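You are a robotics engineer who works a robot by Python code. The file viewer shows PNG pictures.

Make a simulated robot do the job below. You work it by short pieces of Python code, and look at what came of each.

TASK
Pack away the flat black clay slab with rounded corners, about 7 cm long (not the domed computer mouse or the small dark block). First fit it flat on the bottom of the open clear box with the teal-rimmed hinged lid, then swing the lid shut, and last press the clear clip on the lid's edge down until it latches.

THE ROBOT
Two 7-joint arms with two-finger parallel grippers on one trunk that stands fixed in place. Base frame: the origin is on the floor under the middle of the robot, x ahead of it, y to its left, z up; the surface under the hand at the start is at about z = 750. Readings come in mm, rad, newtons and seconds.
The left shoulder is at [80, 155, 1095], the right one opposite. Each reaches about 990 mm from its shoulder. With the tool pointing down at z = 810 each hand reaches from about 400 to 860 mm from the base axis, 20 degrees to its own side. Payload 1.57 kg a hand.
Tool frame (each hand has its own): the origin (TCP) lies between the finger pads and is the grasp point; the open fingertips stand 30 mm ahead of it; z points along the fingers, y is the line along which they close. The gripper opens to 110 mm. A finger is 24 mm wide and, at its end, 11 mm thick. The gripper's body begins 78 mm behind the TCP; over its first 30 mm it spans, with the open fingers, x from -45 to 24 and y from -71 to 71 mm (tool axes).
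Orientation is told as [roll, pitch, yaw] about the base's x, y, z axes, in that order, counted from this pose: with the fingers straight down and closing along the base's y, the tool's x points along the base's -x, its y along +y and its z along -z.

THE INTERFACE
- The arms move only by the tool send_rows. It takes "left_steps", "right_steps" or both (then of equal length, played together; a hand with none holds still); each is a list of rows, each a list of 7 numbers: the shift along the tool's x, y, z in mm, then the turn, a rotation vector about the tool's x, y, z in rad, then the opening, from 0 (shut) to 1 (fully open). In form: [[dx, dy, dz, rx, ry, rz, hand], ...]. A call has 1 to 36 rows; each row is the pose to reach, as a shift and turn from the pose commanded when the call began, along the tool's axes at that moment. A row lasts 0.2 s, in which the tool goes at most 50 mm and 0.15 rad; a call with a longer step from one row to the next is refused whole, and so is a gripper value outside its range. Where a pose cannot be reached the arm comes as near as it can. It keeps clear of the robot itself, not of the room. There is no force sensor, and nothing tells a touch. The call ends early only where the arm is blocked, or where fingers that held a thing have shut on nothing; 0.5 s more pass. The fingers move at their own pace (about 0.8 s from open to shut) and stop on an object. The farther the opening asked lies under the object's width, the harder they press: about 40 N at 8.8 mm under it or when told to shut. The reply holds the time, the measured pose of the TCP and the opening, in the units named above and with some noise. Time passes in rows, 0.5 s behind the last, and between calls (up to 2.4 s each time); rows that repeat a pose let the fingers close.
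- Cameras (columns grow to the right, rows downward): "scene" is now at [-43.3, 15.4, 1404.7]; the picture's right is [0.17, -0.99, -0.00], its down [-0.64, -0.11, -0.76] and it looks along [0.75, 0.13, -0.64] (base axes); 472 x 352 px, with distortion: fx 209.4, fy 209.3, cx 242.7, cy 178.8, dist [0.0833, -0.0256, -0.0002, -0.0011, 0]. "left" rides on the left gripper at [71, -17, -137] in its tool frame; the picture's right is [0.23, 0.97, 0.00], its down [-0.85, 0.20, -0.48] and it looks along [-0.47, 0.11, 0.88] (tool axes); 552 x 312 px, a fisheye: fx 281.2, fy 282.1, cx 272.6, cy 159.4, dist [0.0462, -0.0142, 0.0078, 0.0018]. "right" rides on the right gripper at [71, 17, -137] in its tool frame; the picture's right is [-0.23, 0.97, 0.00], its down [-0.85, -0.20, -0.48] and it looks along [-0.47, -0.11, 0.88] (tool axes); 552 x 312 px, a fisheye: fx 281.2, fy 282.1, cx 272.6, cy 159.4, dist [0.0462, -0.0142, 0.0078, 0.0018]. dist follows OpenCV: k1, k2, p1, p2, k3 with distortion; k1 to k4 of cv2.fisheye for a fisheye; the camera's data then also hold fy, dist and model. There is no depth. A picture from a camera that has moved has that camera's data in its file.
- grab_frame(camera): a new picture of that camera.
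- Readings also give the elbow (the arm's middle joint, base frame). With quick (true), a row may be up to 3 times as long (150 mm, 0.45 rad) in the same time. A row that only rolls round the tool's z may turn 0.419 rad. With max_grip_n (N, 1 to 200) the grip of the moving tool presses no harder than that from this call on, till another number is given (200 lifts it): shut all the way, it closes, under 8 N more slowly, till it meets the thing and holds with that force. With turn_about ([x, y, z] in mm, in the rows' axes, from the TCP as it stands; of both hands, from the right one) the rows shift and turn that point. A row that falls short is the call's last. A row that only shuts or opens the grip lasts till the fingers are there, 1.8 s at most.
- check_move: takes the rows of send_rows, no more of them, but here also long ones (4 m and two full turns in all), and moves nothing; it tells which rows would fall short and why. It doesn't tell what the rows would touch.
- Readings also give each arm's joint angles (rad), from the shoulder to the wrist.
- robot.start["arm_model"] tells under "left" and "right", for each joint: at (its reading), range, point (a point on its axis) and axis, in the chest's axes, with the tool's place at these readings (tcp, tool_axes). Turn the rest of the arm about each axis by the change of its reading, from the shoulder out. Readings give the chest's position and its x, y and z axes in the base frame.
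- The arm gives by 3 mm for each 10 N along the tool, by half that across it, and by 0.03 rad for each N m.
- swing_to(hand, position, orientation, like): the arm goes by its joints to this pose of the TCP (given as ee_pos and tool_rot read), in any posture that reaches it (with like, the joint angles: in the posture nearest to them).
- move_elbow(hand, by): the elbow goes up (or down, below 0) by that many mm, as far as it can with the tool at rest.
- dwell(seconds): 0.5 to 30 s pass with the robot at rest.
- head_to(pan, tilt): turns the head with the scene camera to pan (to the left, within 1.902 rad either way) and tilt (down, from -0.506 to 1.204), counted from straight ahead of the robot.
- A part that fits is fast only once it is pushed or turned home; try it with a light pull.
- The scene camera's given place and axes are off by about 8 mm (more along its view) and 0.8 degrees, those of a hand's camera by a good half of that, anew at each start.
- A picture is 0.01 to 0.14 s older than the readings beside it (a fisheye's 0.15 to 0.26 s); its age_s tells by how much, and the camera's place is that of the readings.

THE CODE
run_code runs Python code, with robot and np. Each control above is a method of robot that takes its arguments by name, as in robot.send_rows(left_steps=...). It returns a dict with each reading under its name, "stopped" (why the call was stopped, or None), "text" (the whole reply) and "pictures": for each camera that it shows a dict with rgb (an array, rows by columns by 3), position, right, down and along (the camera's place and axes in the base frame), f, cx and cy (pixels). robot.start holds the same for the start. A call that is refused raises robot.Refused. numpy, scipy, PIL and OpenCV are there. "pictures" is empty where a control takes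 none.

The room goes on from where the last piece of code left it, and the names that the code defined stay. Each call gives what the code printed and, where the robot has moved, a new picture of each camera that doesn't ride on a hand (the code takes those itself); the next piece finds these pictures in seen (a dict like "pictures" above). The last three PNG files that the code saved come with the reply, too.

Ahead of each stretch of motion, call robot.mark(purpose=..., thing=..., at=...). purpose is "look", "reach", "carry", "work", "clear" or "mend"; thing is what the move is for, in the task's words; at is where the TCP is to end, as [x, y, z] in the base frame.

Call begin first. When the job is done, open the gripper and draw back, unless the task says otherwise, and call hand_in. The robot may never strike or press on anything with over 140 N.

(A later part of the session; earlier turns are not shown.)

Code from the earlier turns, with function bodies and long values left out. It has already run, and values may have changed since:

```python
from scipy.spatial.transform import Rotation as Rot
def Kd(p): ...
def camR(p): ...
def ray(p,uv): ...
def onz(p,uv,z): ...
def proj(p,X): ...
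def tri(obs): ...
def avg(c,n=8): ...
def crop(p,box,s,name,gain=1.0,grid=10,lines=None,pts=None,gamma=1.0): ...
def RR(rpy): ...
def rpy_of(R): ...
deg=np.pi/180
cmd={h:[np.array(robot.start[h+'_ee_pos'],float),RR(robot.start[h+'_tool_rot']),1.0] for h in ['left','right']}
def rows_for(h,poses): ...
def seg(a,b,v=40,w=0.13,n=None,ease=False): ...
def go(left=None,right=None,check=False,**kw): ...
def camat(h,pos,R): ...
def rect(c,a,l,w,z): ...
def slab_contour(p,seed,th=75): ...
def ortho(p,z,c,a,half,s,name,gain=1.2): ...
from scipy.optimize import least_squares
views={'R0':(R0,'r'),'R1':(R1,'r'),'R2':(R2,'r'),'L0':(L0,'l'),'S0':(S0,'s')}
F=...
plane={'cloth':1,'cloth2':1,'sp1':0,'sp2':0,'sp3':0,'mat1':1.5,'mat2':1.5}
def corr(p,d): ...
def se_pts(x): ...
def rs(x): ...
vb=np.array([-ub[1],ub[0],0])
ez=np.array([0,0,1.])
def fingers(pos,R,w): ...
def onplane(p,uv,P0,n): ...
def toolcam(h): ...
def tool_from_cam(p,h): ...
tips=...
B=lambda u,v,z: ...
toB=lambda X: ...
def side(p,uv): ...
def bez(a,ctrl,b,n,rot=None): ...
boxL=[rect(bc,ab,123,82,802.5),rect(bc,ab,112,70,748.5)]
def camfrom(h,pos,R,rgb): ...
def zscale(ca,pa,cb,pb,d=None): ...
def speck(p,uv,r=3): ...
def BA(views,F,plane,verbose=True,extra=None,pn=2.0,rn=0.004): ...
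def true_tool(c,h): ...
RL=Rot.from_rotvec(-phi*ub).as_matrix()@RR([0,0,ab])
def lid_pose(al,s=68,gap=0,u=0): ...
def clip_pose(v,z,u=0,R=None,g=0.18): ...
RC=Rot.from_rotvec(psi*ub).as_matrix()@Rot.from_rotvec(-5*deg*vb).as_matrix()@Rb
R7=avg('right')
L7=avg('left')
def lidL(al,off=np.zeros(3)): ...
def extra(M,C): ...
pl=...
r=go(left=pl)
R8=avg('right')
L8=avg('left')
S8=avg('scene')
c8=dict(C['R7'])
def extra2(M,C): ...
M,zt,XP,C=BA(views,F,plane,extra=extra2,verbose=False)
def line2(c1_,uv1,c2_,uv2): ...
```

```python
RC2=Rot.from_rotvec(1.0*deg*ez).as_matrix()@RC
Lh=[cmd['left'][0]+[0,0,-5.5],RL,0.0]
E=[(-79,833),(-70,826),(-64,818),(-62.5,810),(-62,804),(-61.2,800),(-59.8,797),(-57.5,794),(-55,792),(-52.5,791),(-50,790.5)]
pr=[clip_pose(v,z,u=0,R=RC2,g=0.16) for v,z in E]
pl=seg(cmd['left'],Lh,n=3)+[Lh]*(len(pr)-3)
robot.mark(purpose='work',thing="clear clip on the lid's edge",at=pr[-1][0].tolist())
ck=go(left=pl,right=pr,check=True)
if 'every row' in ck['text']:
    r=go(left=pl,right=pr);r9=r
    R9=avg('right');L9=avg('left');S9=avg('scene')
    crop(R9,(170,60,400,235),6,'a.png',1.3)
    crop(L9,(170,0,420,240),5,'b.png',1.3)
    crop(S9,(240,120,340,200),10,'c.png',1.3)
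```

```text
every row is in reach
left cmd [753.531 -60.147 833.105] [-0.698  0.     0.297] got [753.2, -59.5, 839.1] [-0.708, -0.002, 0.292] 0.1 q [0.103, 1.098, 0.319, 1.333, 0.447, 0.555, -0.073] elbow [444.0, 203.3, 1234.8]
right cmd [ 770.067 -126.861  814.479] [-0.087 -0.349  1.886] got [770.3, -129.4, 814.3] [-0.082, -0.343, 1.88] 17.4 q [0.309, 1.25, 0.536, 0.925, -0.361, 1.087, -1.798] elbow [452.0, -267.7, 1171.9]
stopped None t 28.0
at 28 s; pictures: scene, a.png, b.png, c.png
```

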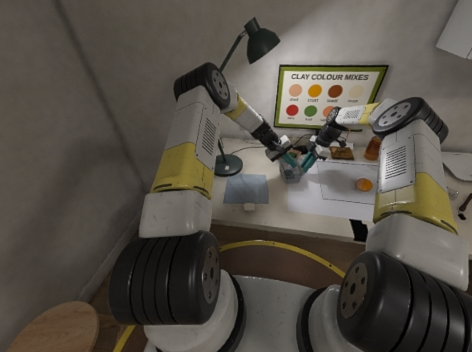

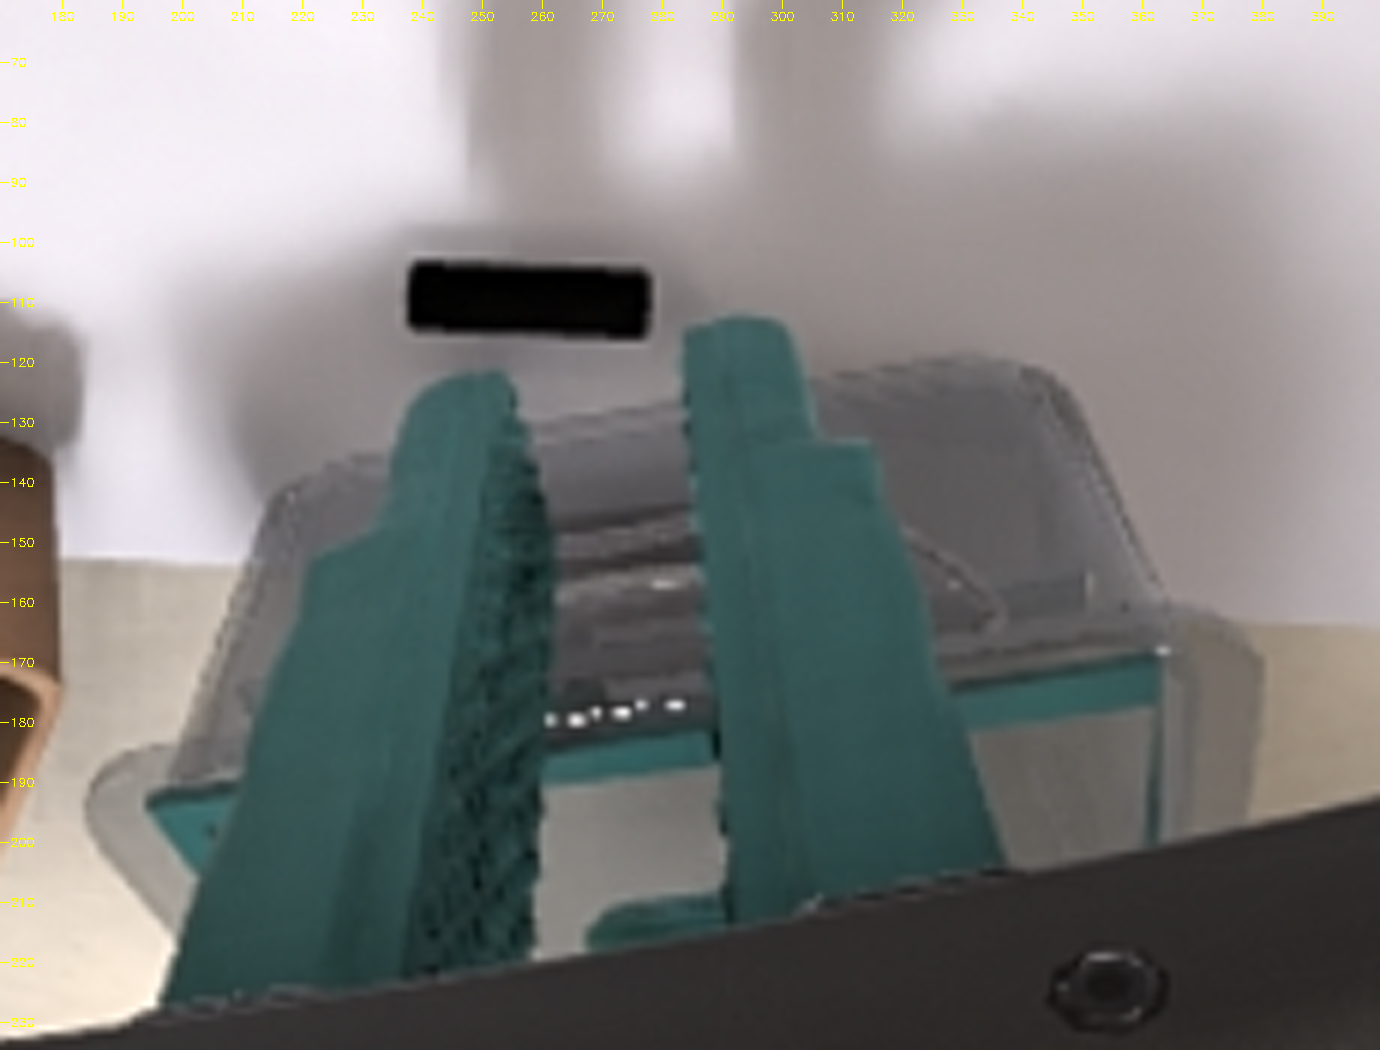

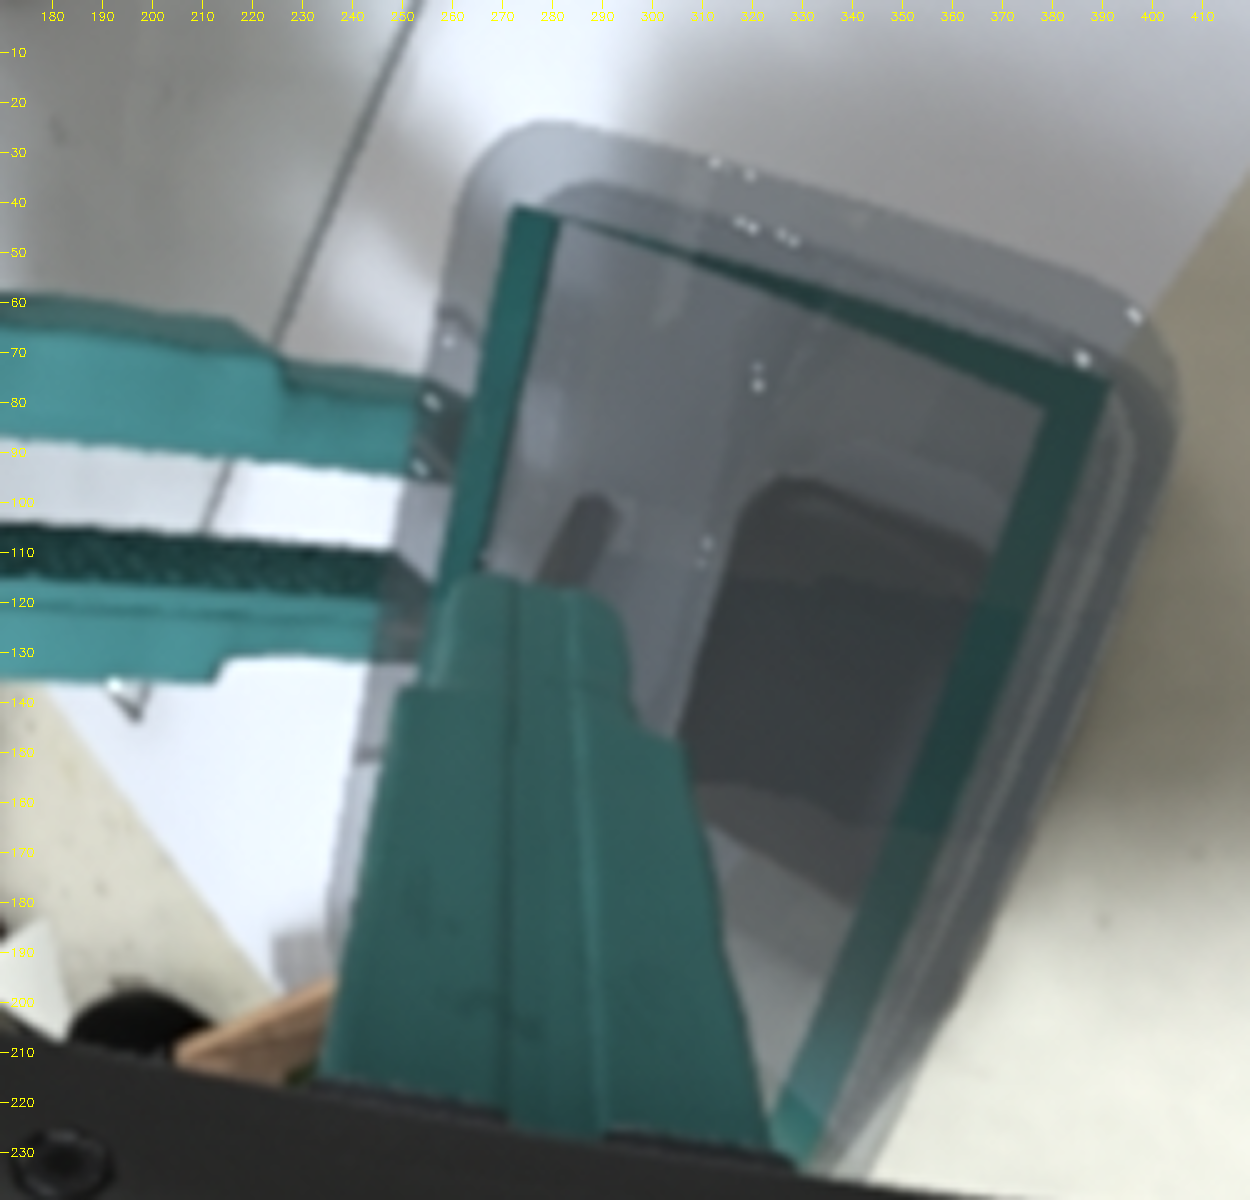

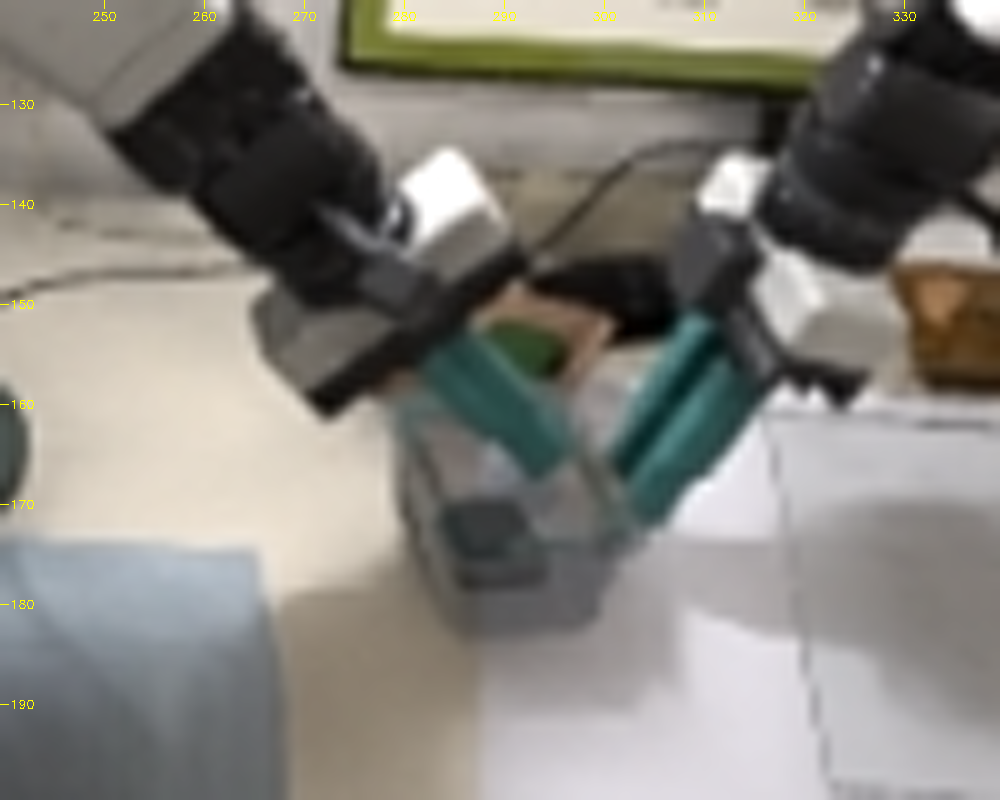

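```python
tc1,tc2=XP['tc1'],XP['tc2'];v2=(tc2-tc1);v2[2]=0;v2/=np.linalg.norm(v2);u2=np.cross(v2,ez)
tc3=tc1+115.3*u2;tc4=tc2+115.3*u2
outl=onz(C['L8'],[(260,61),(255,61),(245,66),(237,74),(231.5,84),(230.5,95),(230,107),(226,120),(224.3,130),(226,139),(232,146.5),(242.5,151.5)],807.3)
win=onz(C['L8'],[(252.5,88.5),(243,89),(238,100),(234.3,121),(237,124),(245,125.3)],807.3)
print(toB(outl).round(1))
hp=(outl[0]+outl[-1])/2;hax=(outl[-1]-outl[0]);hax/=np.linalg.norm(hax)
def clipat(th,P=outl):return hp+Rot.from_rotvec(hax*th*deg).apply(P-hp)
def reg(p,h,obs):
    f=lambda d:np.r_[np.concatenate([(proj(corr(p,M[h]+d),X)-uv)/0.4 for X,uv in obs]),d[:3]/3,d[3:]/0.008]
    s=least_squares(f,np.zeros(6),x_scale='jac');print('reg',s.x,(s.fun[:-6]*0.4).round(1));return corr(p,M[h]+s.x)
tc4=onz(C['L8'],(330.5,234.5),tc2[2]);print(toB(tc4));tc3=tc1+tc4-tc2
cL=reg(L9,'l',[(tc1,(272,40.3)),(tc2,(391.5,76)),(tc4,(330,233.5))])
cR=reg(R9,'r',[(tc1,(363.5,168)),(tc3,(193.7,192.3)),(XP['st1'],(278,110.5)),(XP['st2'],(237.5,109))])
Ls=[(clipat(75),(255,255,0)),(clipat(90),(255,0,0)),(clipat(105),(0,0,255))]
crop(cR,(245,125,385,200),10,'a.png',1.6,lines=Ls)
crop(cL,(235,45,295,165),10,'b.png',1.6,lines=Ls)
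for nm,c,h in (('R',cR,'right'),('L',cL,'left')):
    a,b=true_tool(c,h);print(nm,[toB(a+b@np.array(q)).round(1) for q in [(-12,14,30),(-12,-14,30),(0,11,30)]])
print(toB(hp))
crop(cL,(235,45,295,165),10,'c.png',1.8)
```

```text
[[-38.8 -52.2 807.3]
 [-37.6 -56.6 807.3]
 [-31.9 -64.9 807.3]
 [-24.2 -71.2 807.3]
 [-15.4 -75.1 807.3]
 [ -7.1 -74.2 807.3]
 [  1.9 -72.6 807.3]
 [ 13.5 -74.7 807.3]
 [ 22.2 -74.9 807.3]
 [ 28.6 -71.5 807.3]
 [ 31.5 -63.6 807.3]
 [ 30.1 -52.  807.3]]
[ 48.919  34.54  806.279]
reg [-1.307 -0.884 -1.437 -0.004  0.003  0.009] [ 0.3 -0.2 -0.3 -0.1 -0.   0.3]
reg [ 5.172  8.365 10.306  0.058 -0.02  -0.026] [ 1.1  2.3  4.  -1.4 -1.9 -0.5 -3.5 -0.7]
R [array([-15.4, -47.5, 781.7]), array([ 12.5, -47.6, 784.5]), array([-12.1, -59. , 778.7])]
L [array([ 11.6, -10.1, 807.3]), array([ 11.3, -31.6, 825.4]), array([ -0.5, -12.3, 809.2])]
[ -4.338 -52.067 807.3  ]
at 28 s; pictures: a.png, b.png, c.png
```

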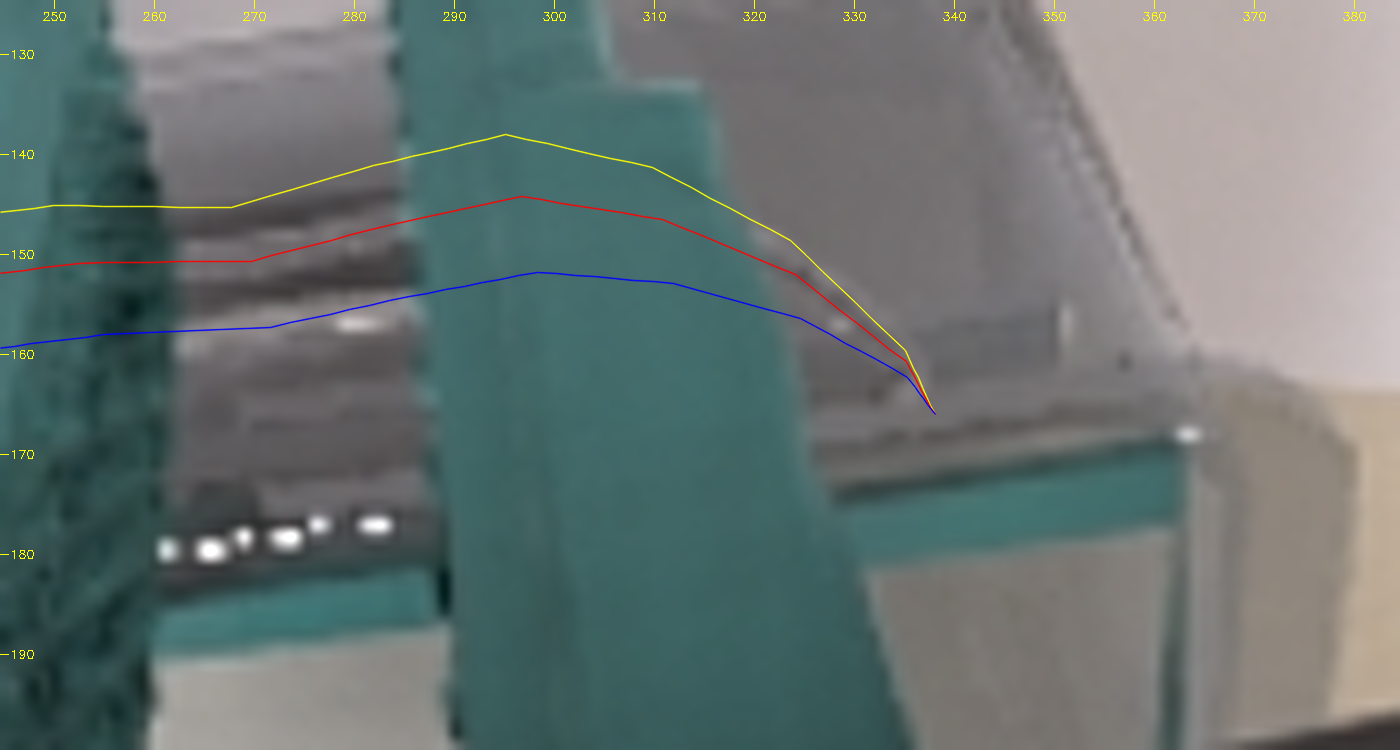

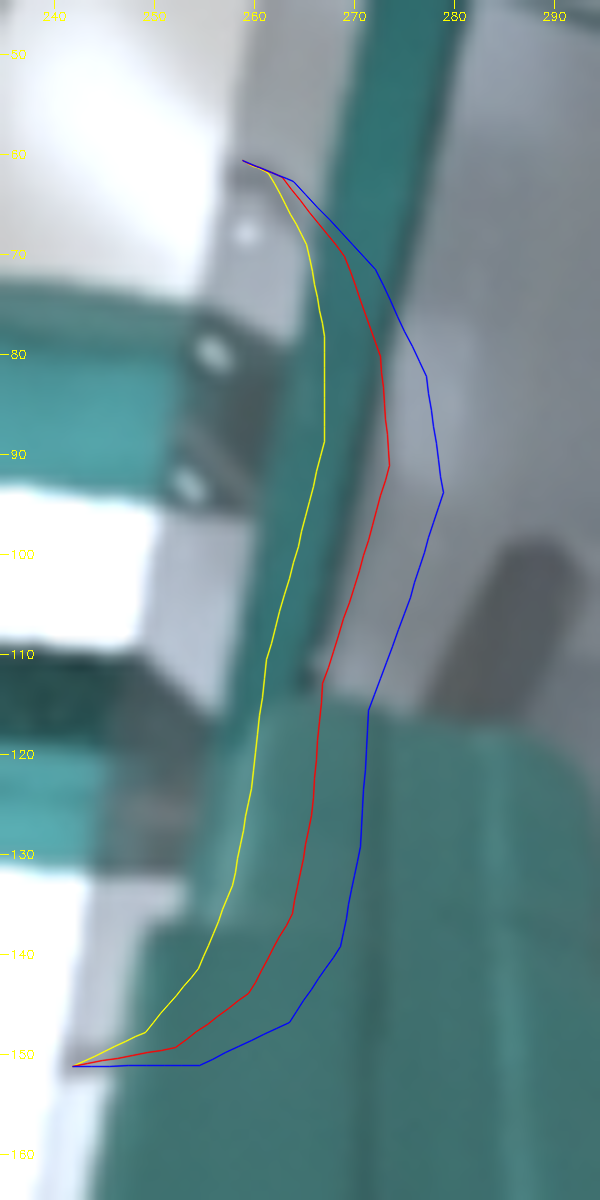

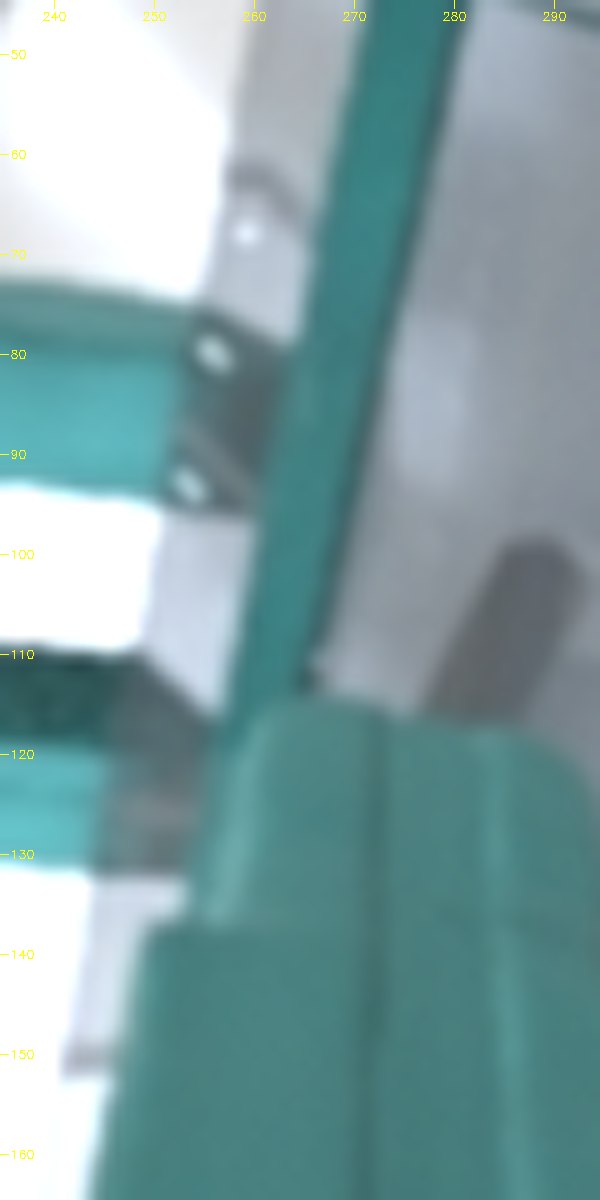

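```python
tc3=tc1+115.3*hax
cR=reg(R9,'r',[(tc1,(363.5,168)),(tc3,(193.7,192.3)),(XP['st1'],(278,110.5)),(XP['st2'],(237.5,109))])
Ls=[(clipat(75),(255,255,0)),(clipat(90),(255,0,0)),(clipat(105),(0,0,255))]
crop(cR,(245,125,385,200),10,'a.png',1.6,lines=Ls)
a,b=true_tool(cR,'right');print([toB(a+b@np.array(q)).round(1) for q in [(-12,14,30),(-12,-14,30)]])
# right fingers seen from the left camera
print(proj(cL,[a+b@np.array(q) for q in [(-12,8.7,30),(-12,-8.7,30),(12,-8.7,30),(-12,19.7,30)]]))
crop(cR,(245,125,385,200),10,'b.png',1.8)
```

```text
reg [-1.295 -1.03  -0.637  0.002 -0.     0.002] [ 0.1  0.1 -0.  -0.2 -0.  -0.4 -0.   0.5]
[array([-14.5, -55. , 789.4]), array([ 13.4, -55.5, 791.6])]
[[264.064  98.194]
 [258.24  119.481]
 [245.227 108.208]
 [267.924  84.26 ]]
at 28 s; pictures: a.png, b.png
```

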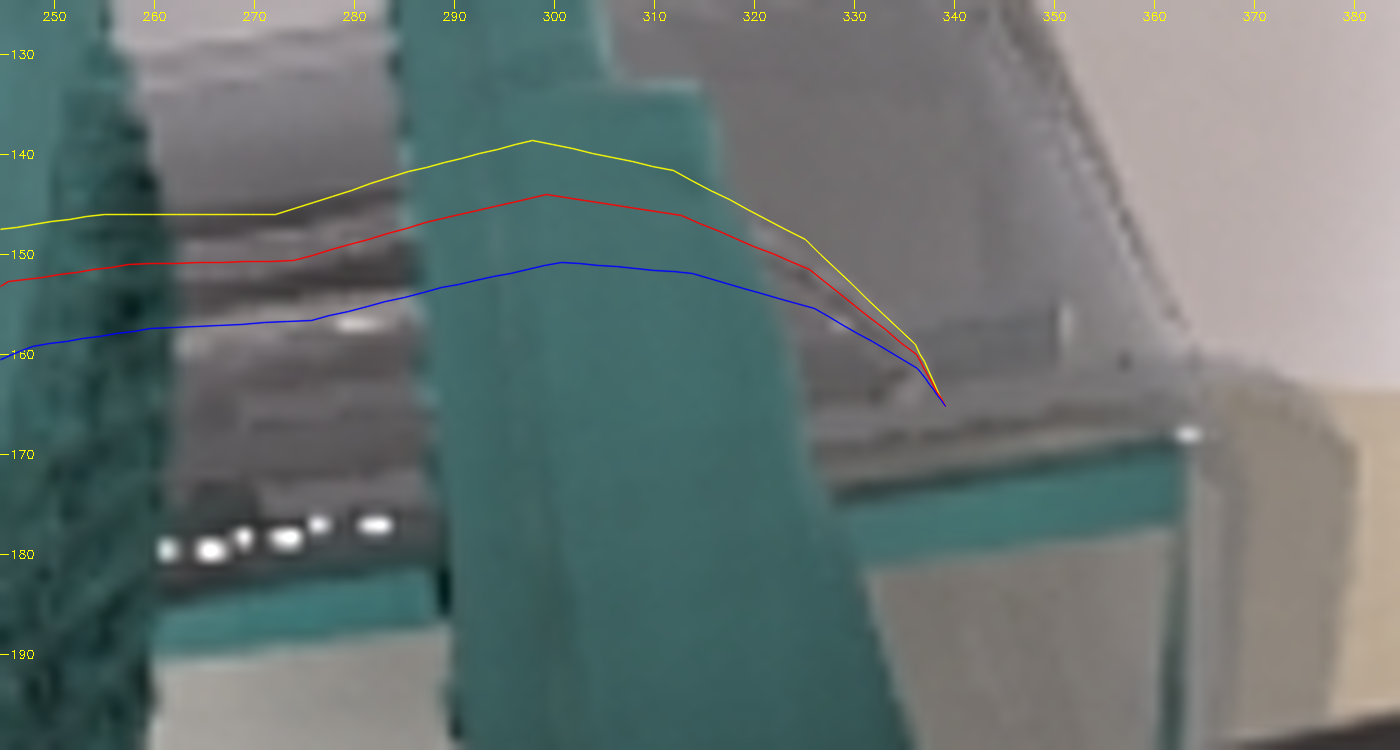

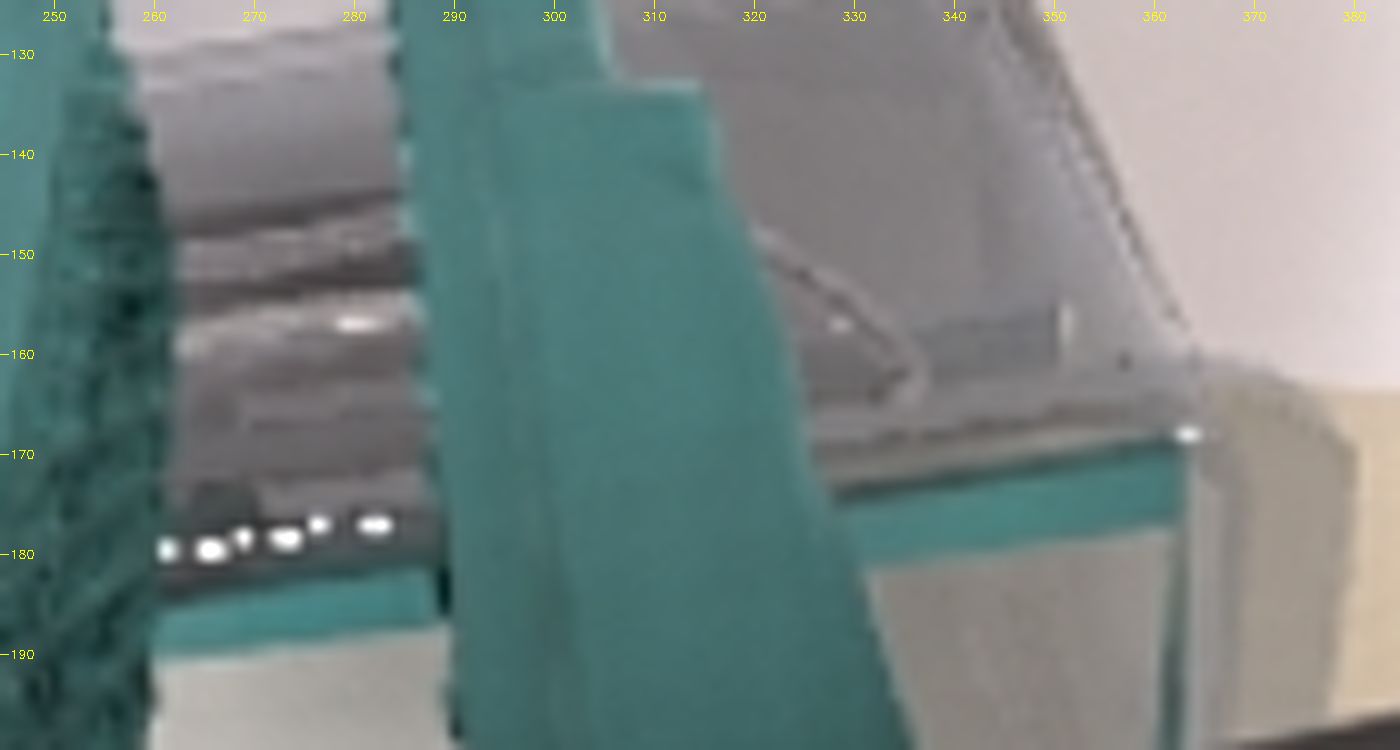

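```python
pr=[clip_pose(v,790.5,u=0,R=RC2,g=0.16) for v in (-48.5,-47,-46.5)]
robot.mark(purpose='work',thing="clear clip on the lid's edge",at=pr[-1][0].tolist())
r=go(right=pr);print(r['left_ee_pos'],r['left_tool_rot'])
R10=avg('right');L10=avg('left')
crop(R10,(245,125,385,200),10,'a.png',1.8)
crop(R10,(170,60,400,235),6,'b.png',1.3)
crop(L10,(170,0,420,240),5,'c.png',1.3)
```

```text
right cmd [ 769.042 -123.515  814.479] [-0.087 -0.349  1.886] got [769.8, -127.0, 813.7] [-0.082, -0.337, 1.881] 17.4 q [0.307, 1.243, 0.534, 0.937, -0.365, 1.08, -1.789] elbow [452.0, -267.8, 1171.3]
stopped None t 28.8
[752.8, -56.5, 840.3] [-0.702, -0.005, 0.293]
at 29 s; pictures: scene, a.png, b.png, c.png
```

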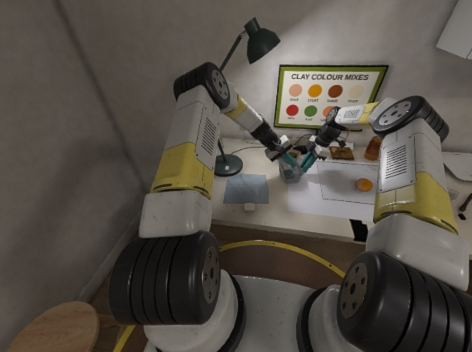

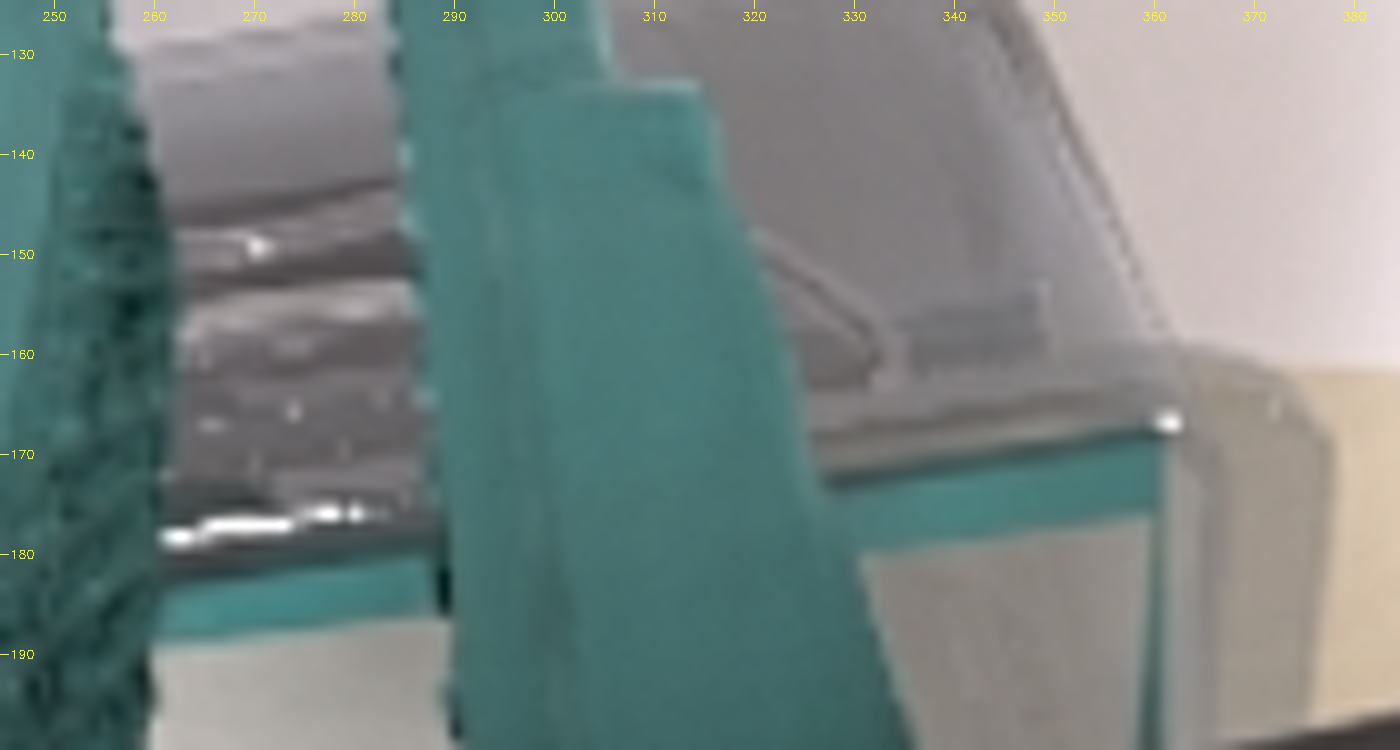

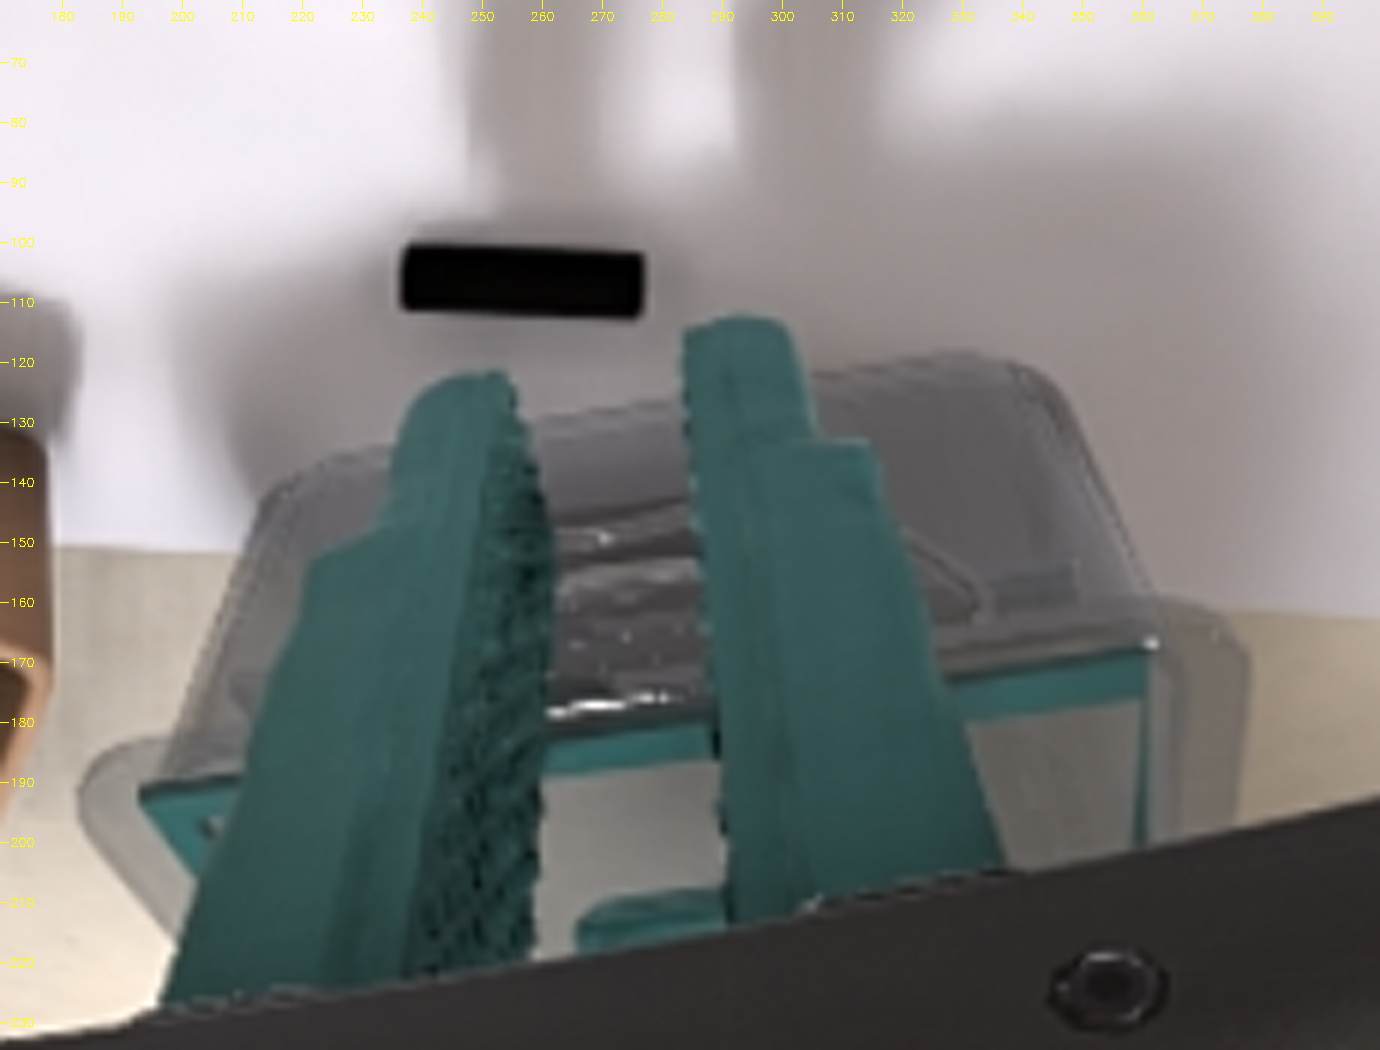

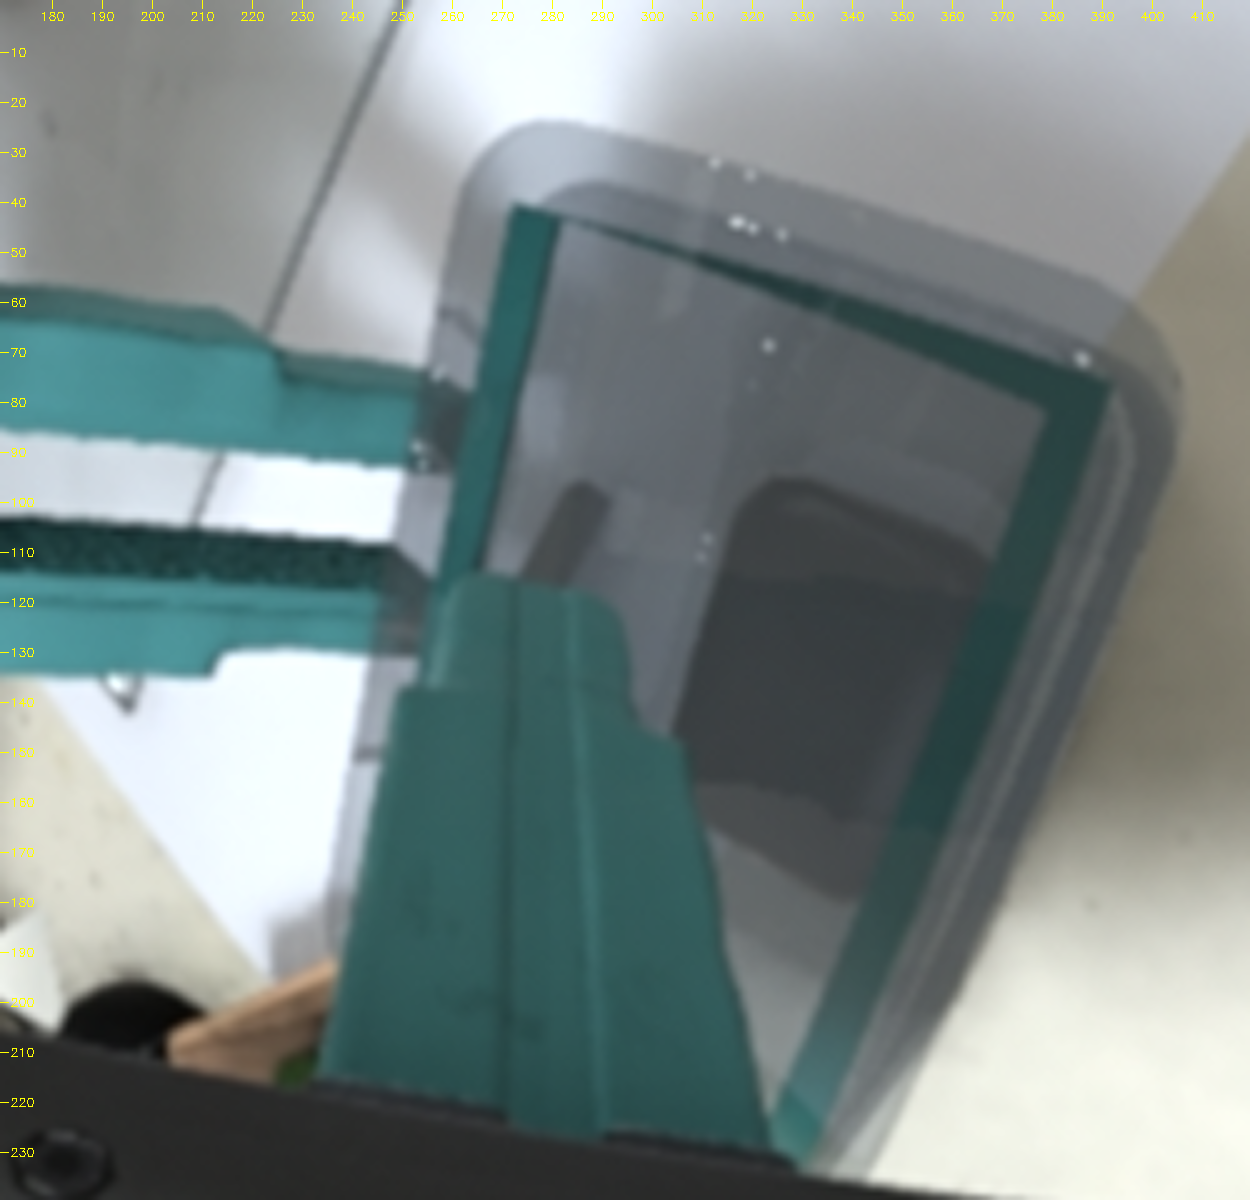

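```python
pr=[clip_pose(v,z,u=u,R=RC2,g=g_) for v,z,u,g_ in [(-51,790.5,0,0.16),(-59,791,0,0.16),(-69,793,-1,0.4),(-78,797,-2,0.8),(-84,802,-3,1),(-87,808,-4,1),(-88,812,-5,1),(-88,814,-5,1)]]
l0=cmd['left'][0]
pl=[[l0+dz*ez+dv*vb,RL,g_] for dz,dv,g_ in [(0,0,0),(1,0,0),(6,0,0),(15,2,0),(30,8,0),(48,18,0.2),(62,27,0.6),(68,30,1.0)]]
robot.mark(purpose='clear',thing="clear clip on the lid's edge",at=pr[-1][0].tolist())
ck=go(left=pl,right=pr,check=True)
if 'every row' in ck['text']:
    r=go(left=pl,right=pr)
    R11=avg('right');L11=avg('left');S11=avg('scene')
    crop(R11,(170,80,390,235),7,'a.png',1.3)
    crop(L11,(170,0,460,240),5,'b.png',1.3)
    crop(S11,(240,110,350,200),9,'c.png',1.3)
```

```text
every row is in reach
left cmd [744.74  -31.464 901.105] [-0.698  0.     0.297] got [742.9, -31.1, 900.5] [-0.698, -0.001, 0.296] 109.7 q [0.131, 0.949, 0.309, 1.417, 0.443, 0.616, -0.04] elbow [417.6, 217.7, 1283.8]
right cmd [ 776.422 -164.658  837.979] [-0.087 -0.349  1.886] got [776.1, -165.9, 837.4] [-0.086, -0.351, 1.884] 109.8 q [0.349, 1.232, 0.548, 0.869, -0.347, 1.166, -1.854] elbow [441.4, -281.2, 1173.1]
stopped None t 31.2
at 31 s; pictures: scene, a.png, b.png, c.png
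```

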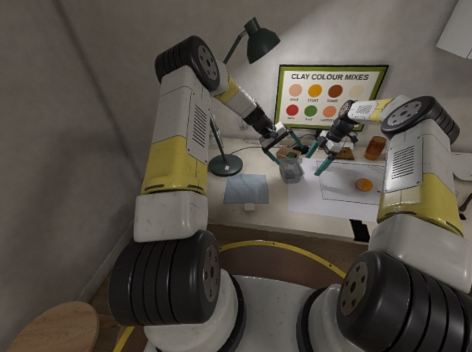

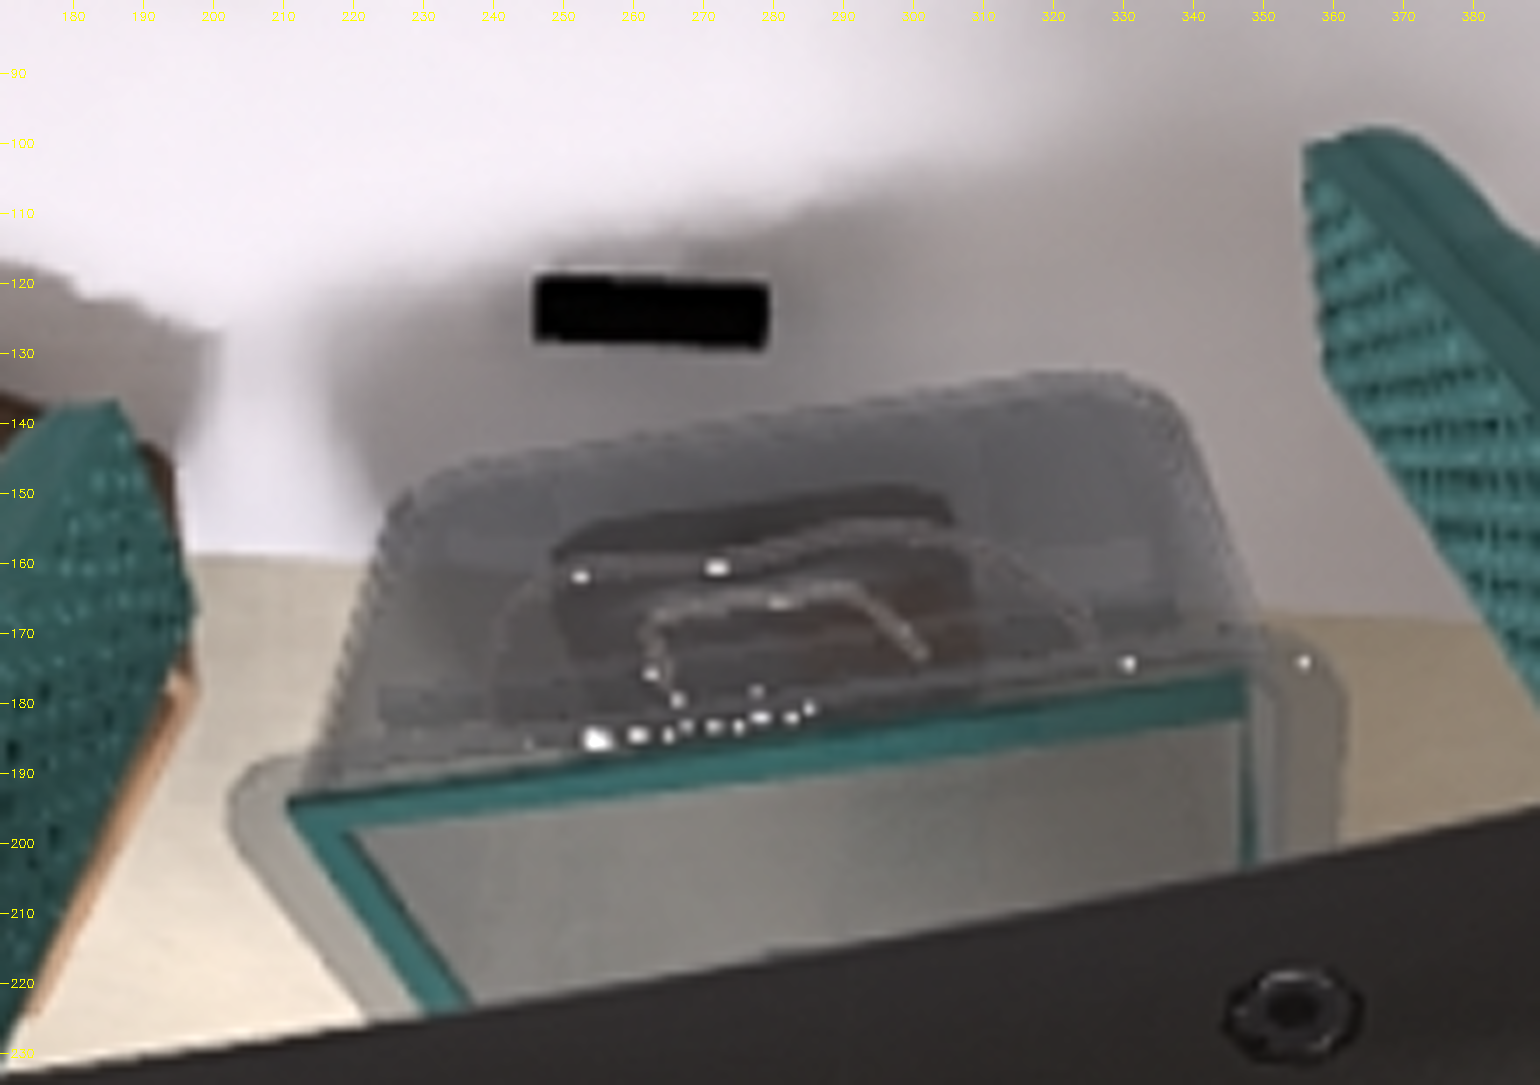

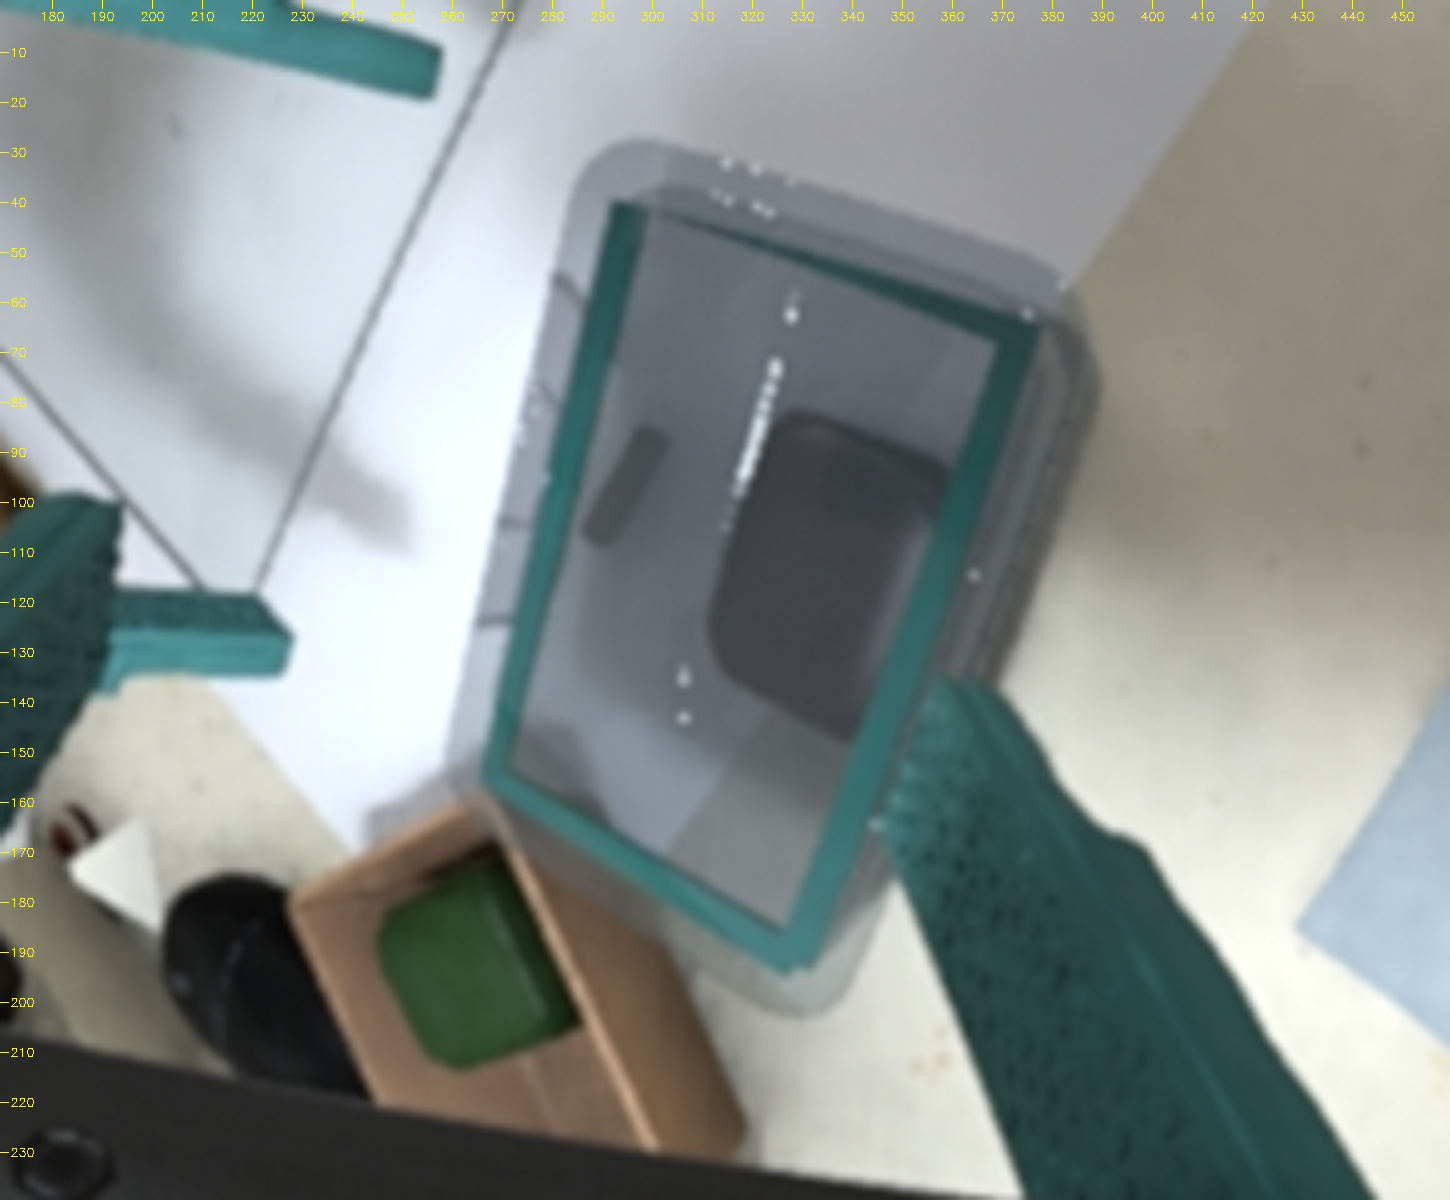

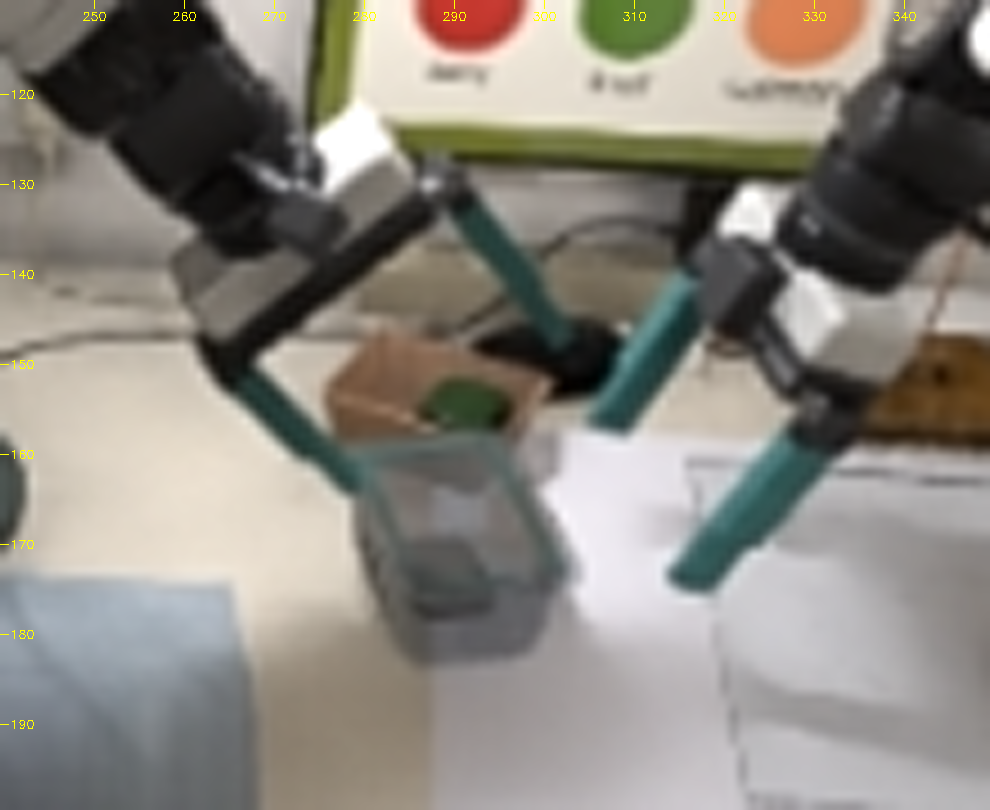

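```python
tc4=tc3+tc2-tc1
cR=reg(R11,'r',[(tc1,(348,175.3)),(tc3,(210.3,193.7)),(XP['st1']-1.5*vb,(279,125)),(XP['st2']-1.5*vb,(245.7,123.5))])
cL=reg(L11,'l',[(tc1,(292.3,39.5)),(tc2,(377,64)),(tc3,(265.5,155.5)),(tc4,(329.5,195.5))])
Ls=[(clipat(75),(255,255,0)),(clipat(90),(255,0,0))]
crop(cR,(200,125,370,210),9,'a.png',1.6,lines=Ls)
cL2=reg(L11,'l',[(XP['cloth'],(428.5,185)),(XP['st1'],(300.5,86)),(XP['st2'],(288,108))])
print(toB(onz(cL2,[(292.3,39.5),(377,64),(265.5,155.5),(329.5,195.5)],806.5)))
```

```text
reg [ 0.661 -0.912 -2.415  0.003  0.002 -0.002] [ 0.1  0.1 -0.  -0.1  0.2 -0.4 -0.2  0.4]
reg [ 3.365  1.329  0.237  0.007 -0.015 -0.009] [-0.2 -0.2  0.1  0.6 -0.9  0.2  0.8 -0.7]
reg [-0.55   0.277  2.018 -0.001 -0.002  0.001] [-0.1 -0.   0.   0.   0.  -0. ]
[[-52.491 -44.076 806.5  ]
 [-55.038  33.474 806.5  ]
 [ 61.361 -43.242 806.5  ]
 [ 61.706  33.42  806.5  ]]
at 31 s; pictures: a.png
```

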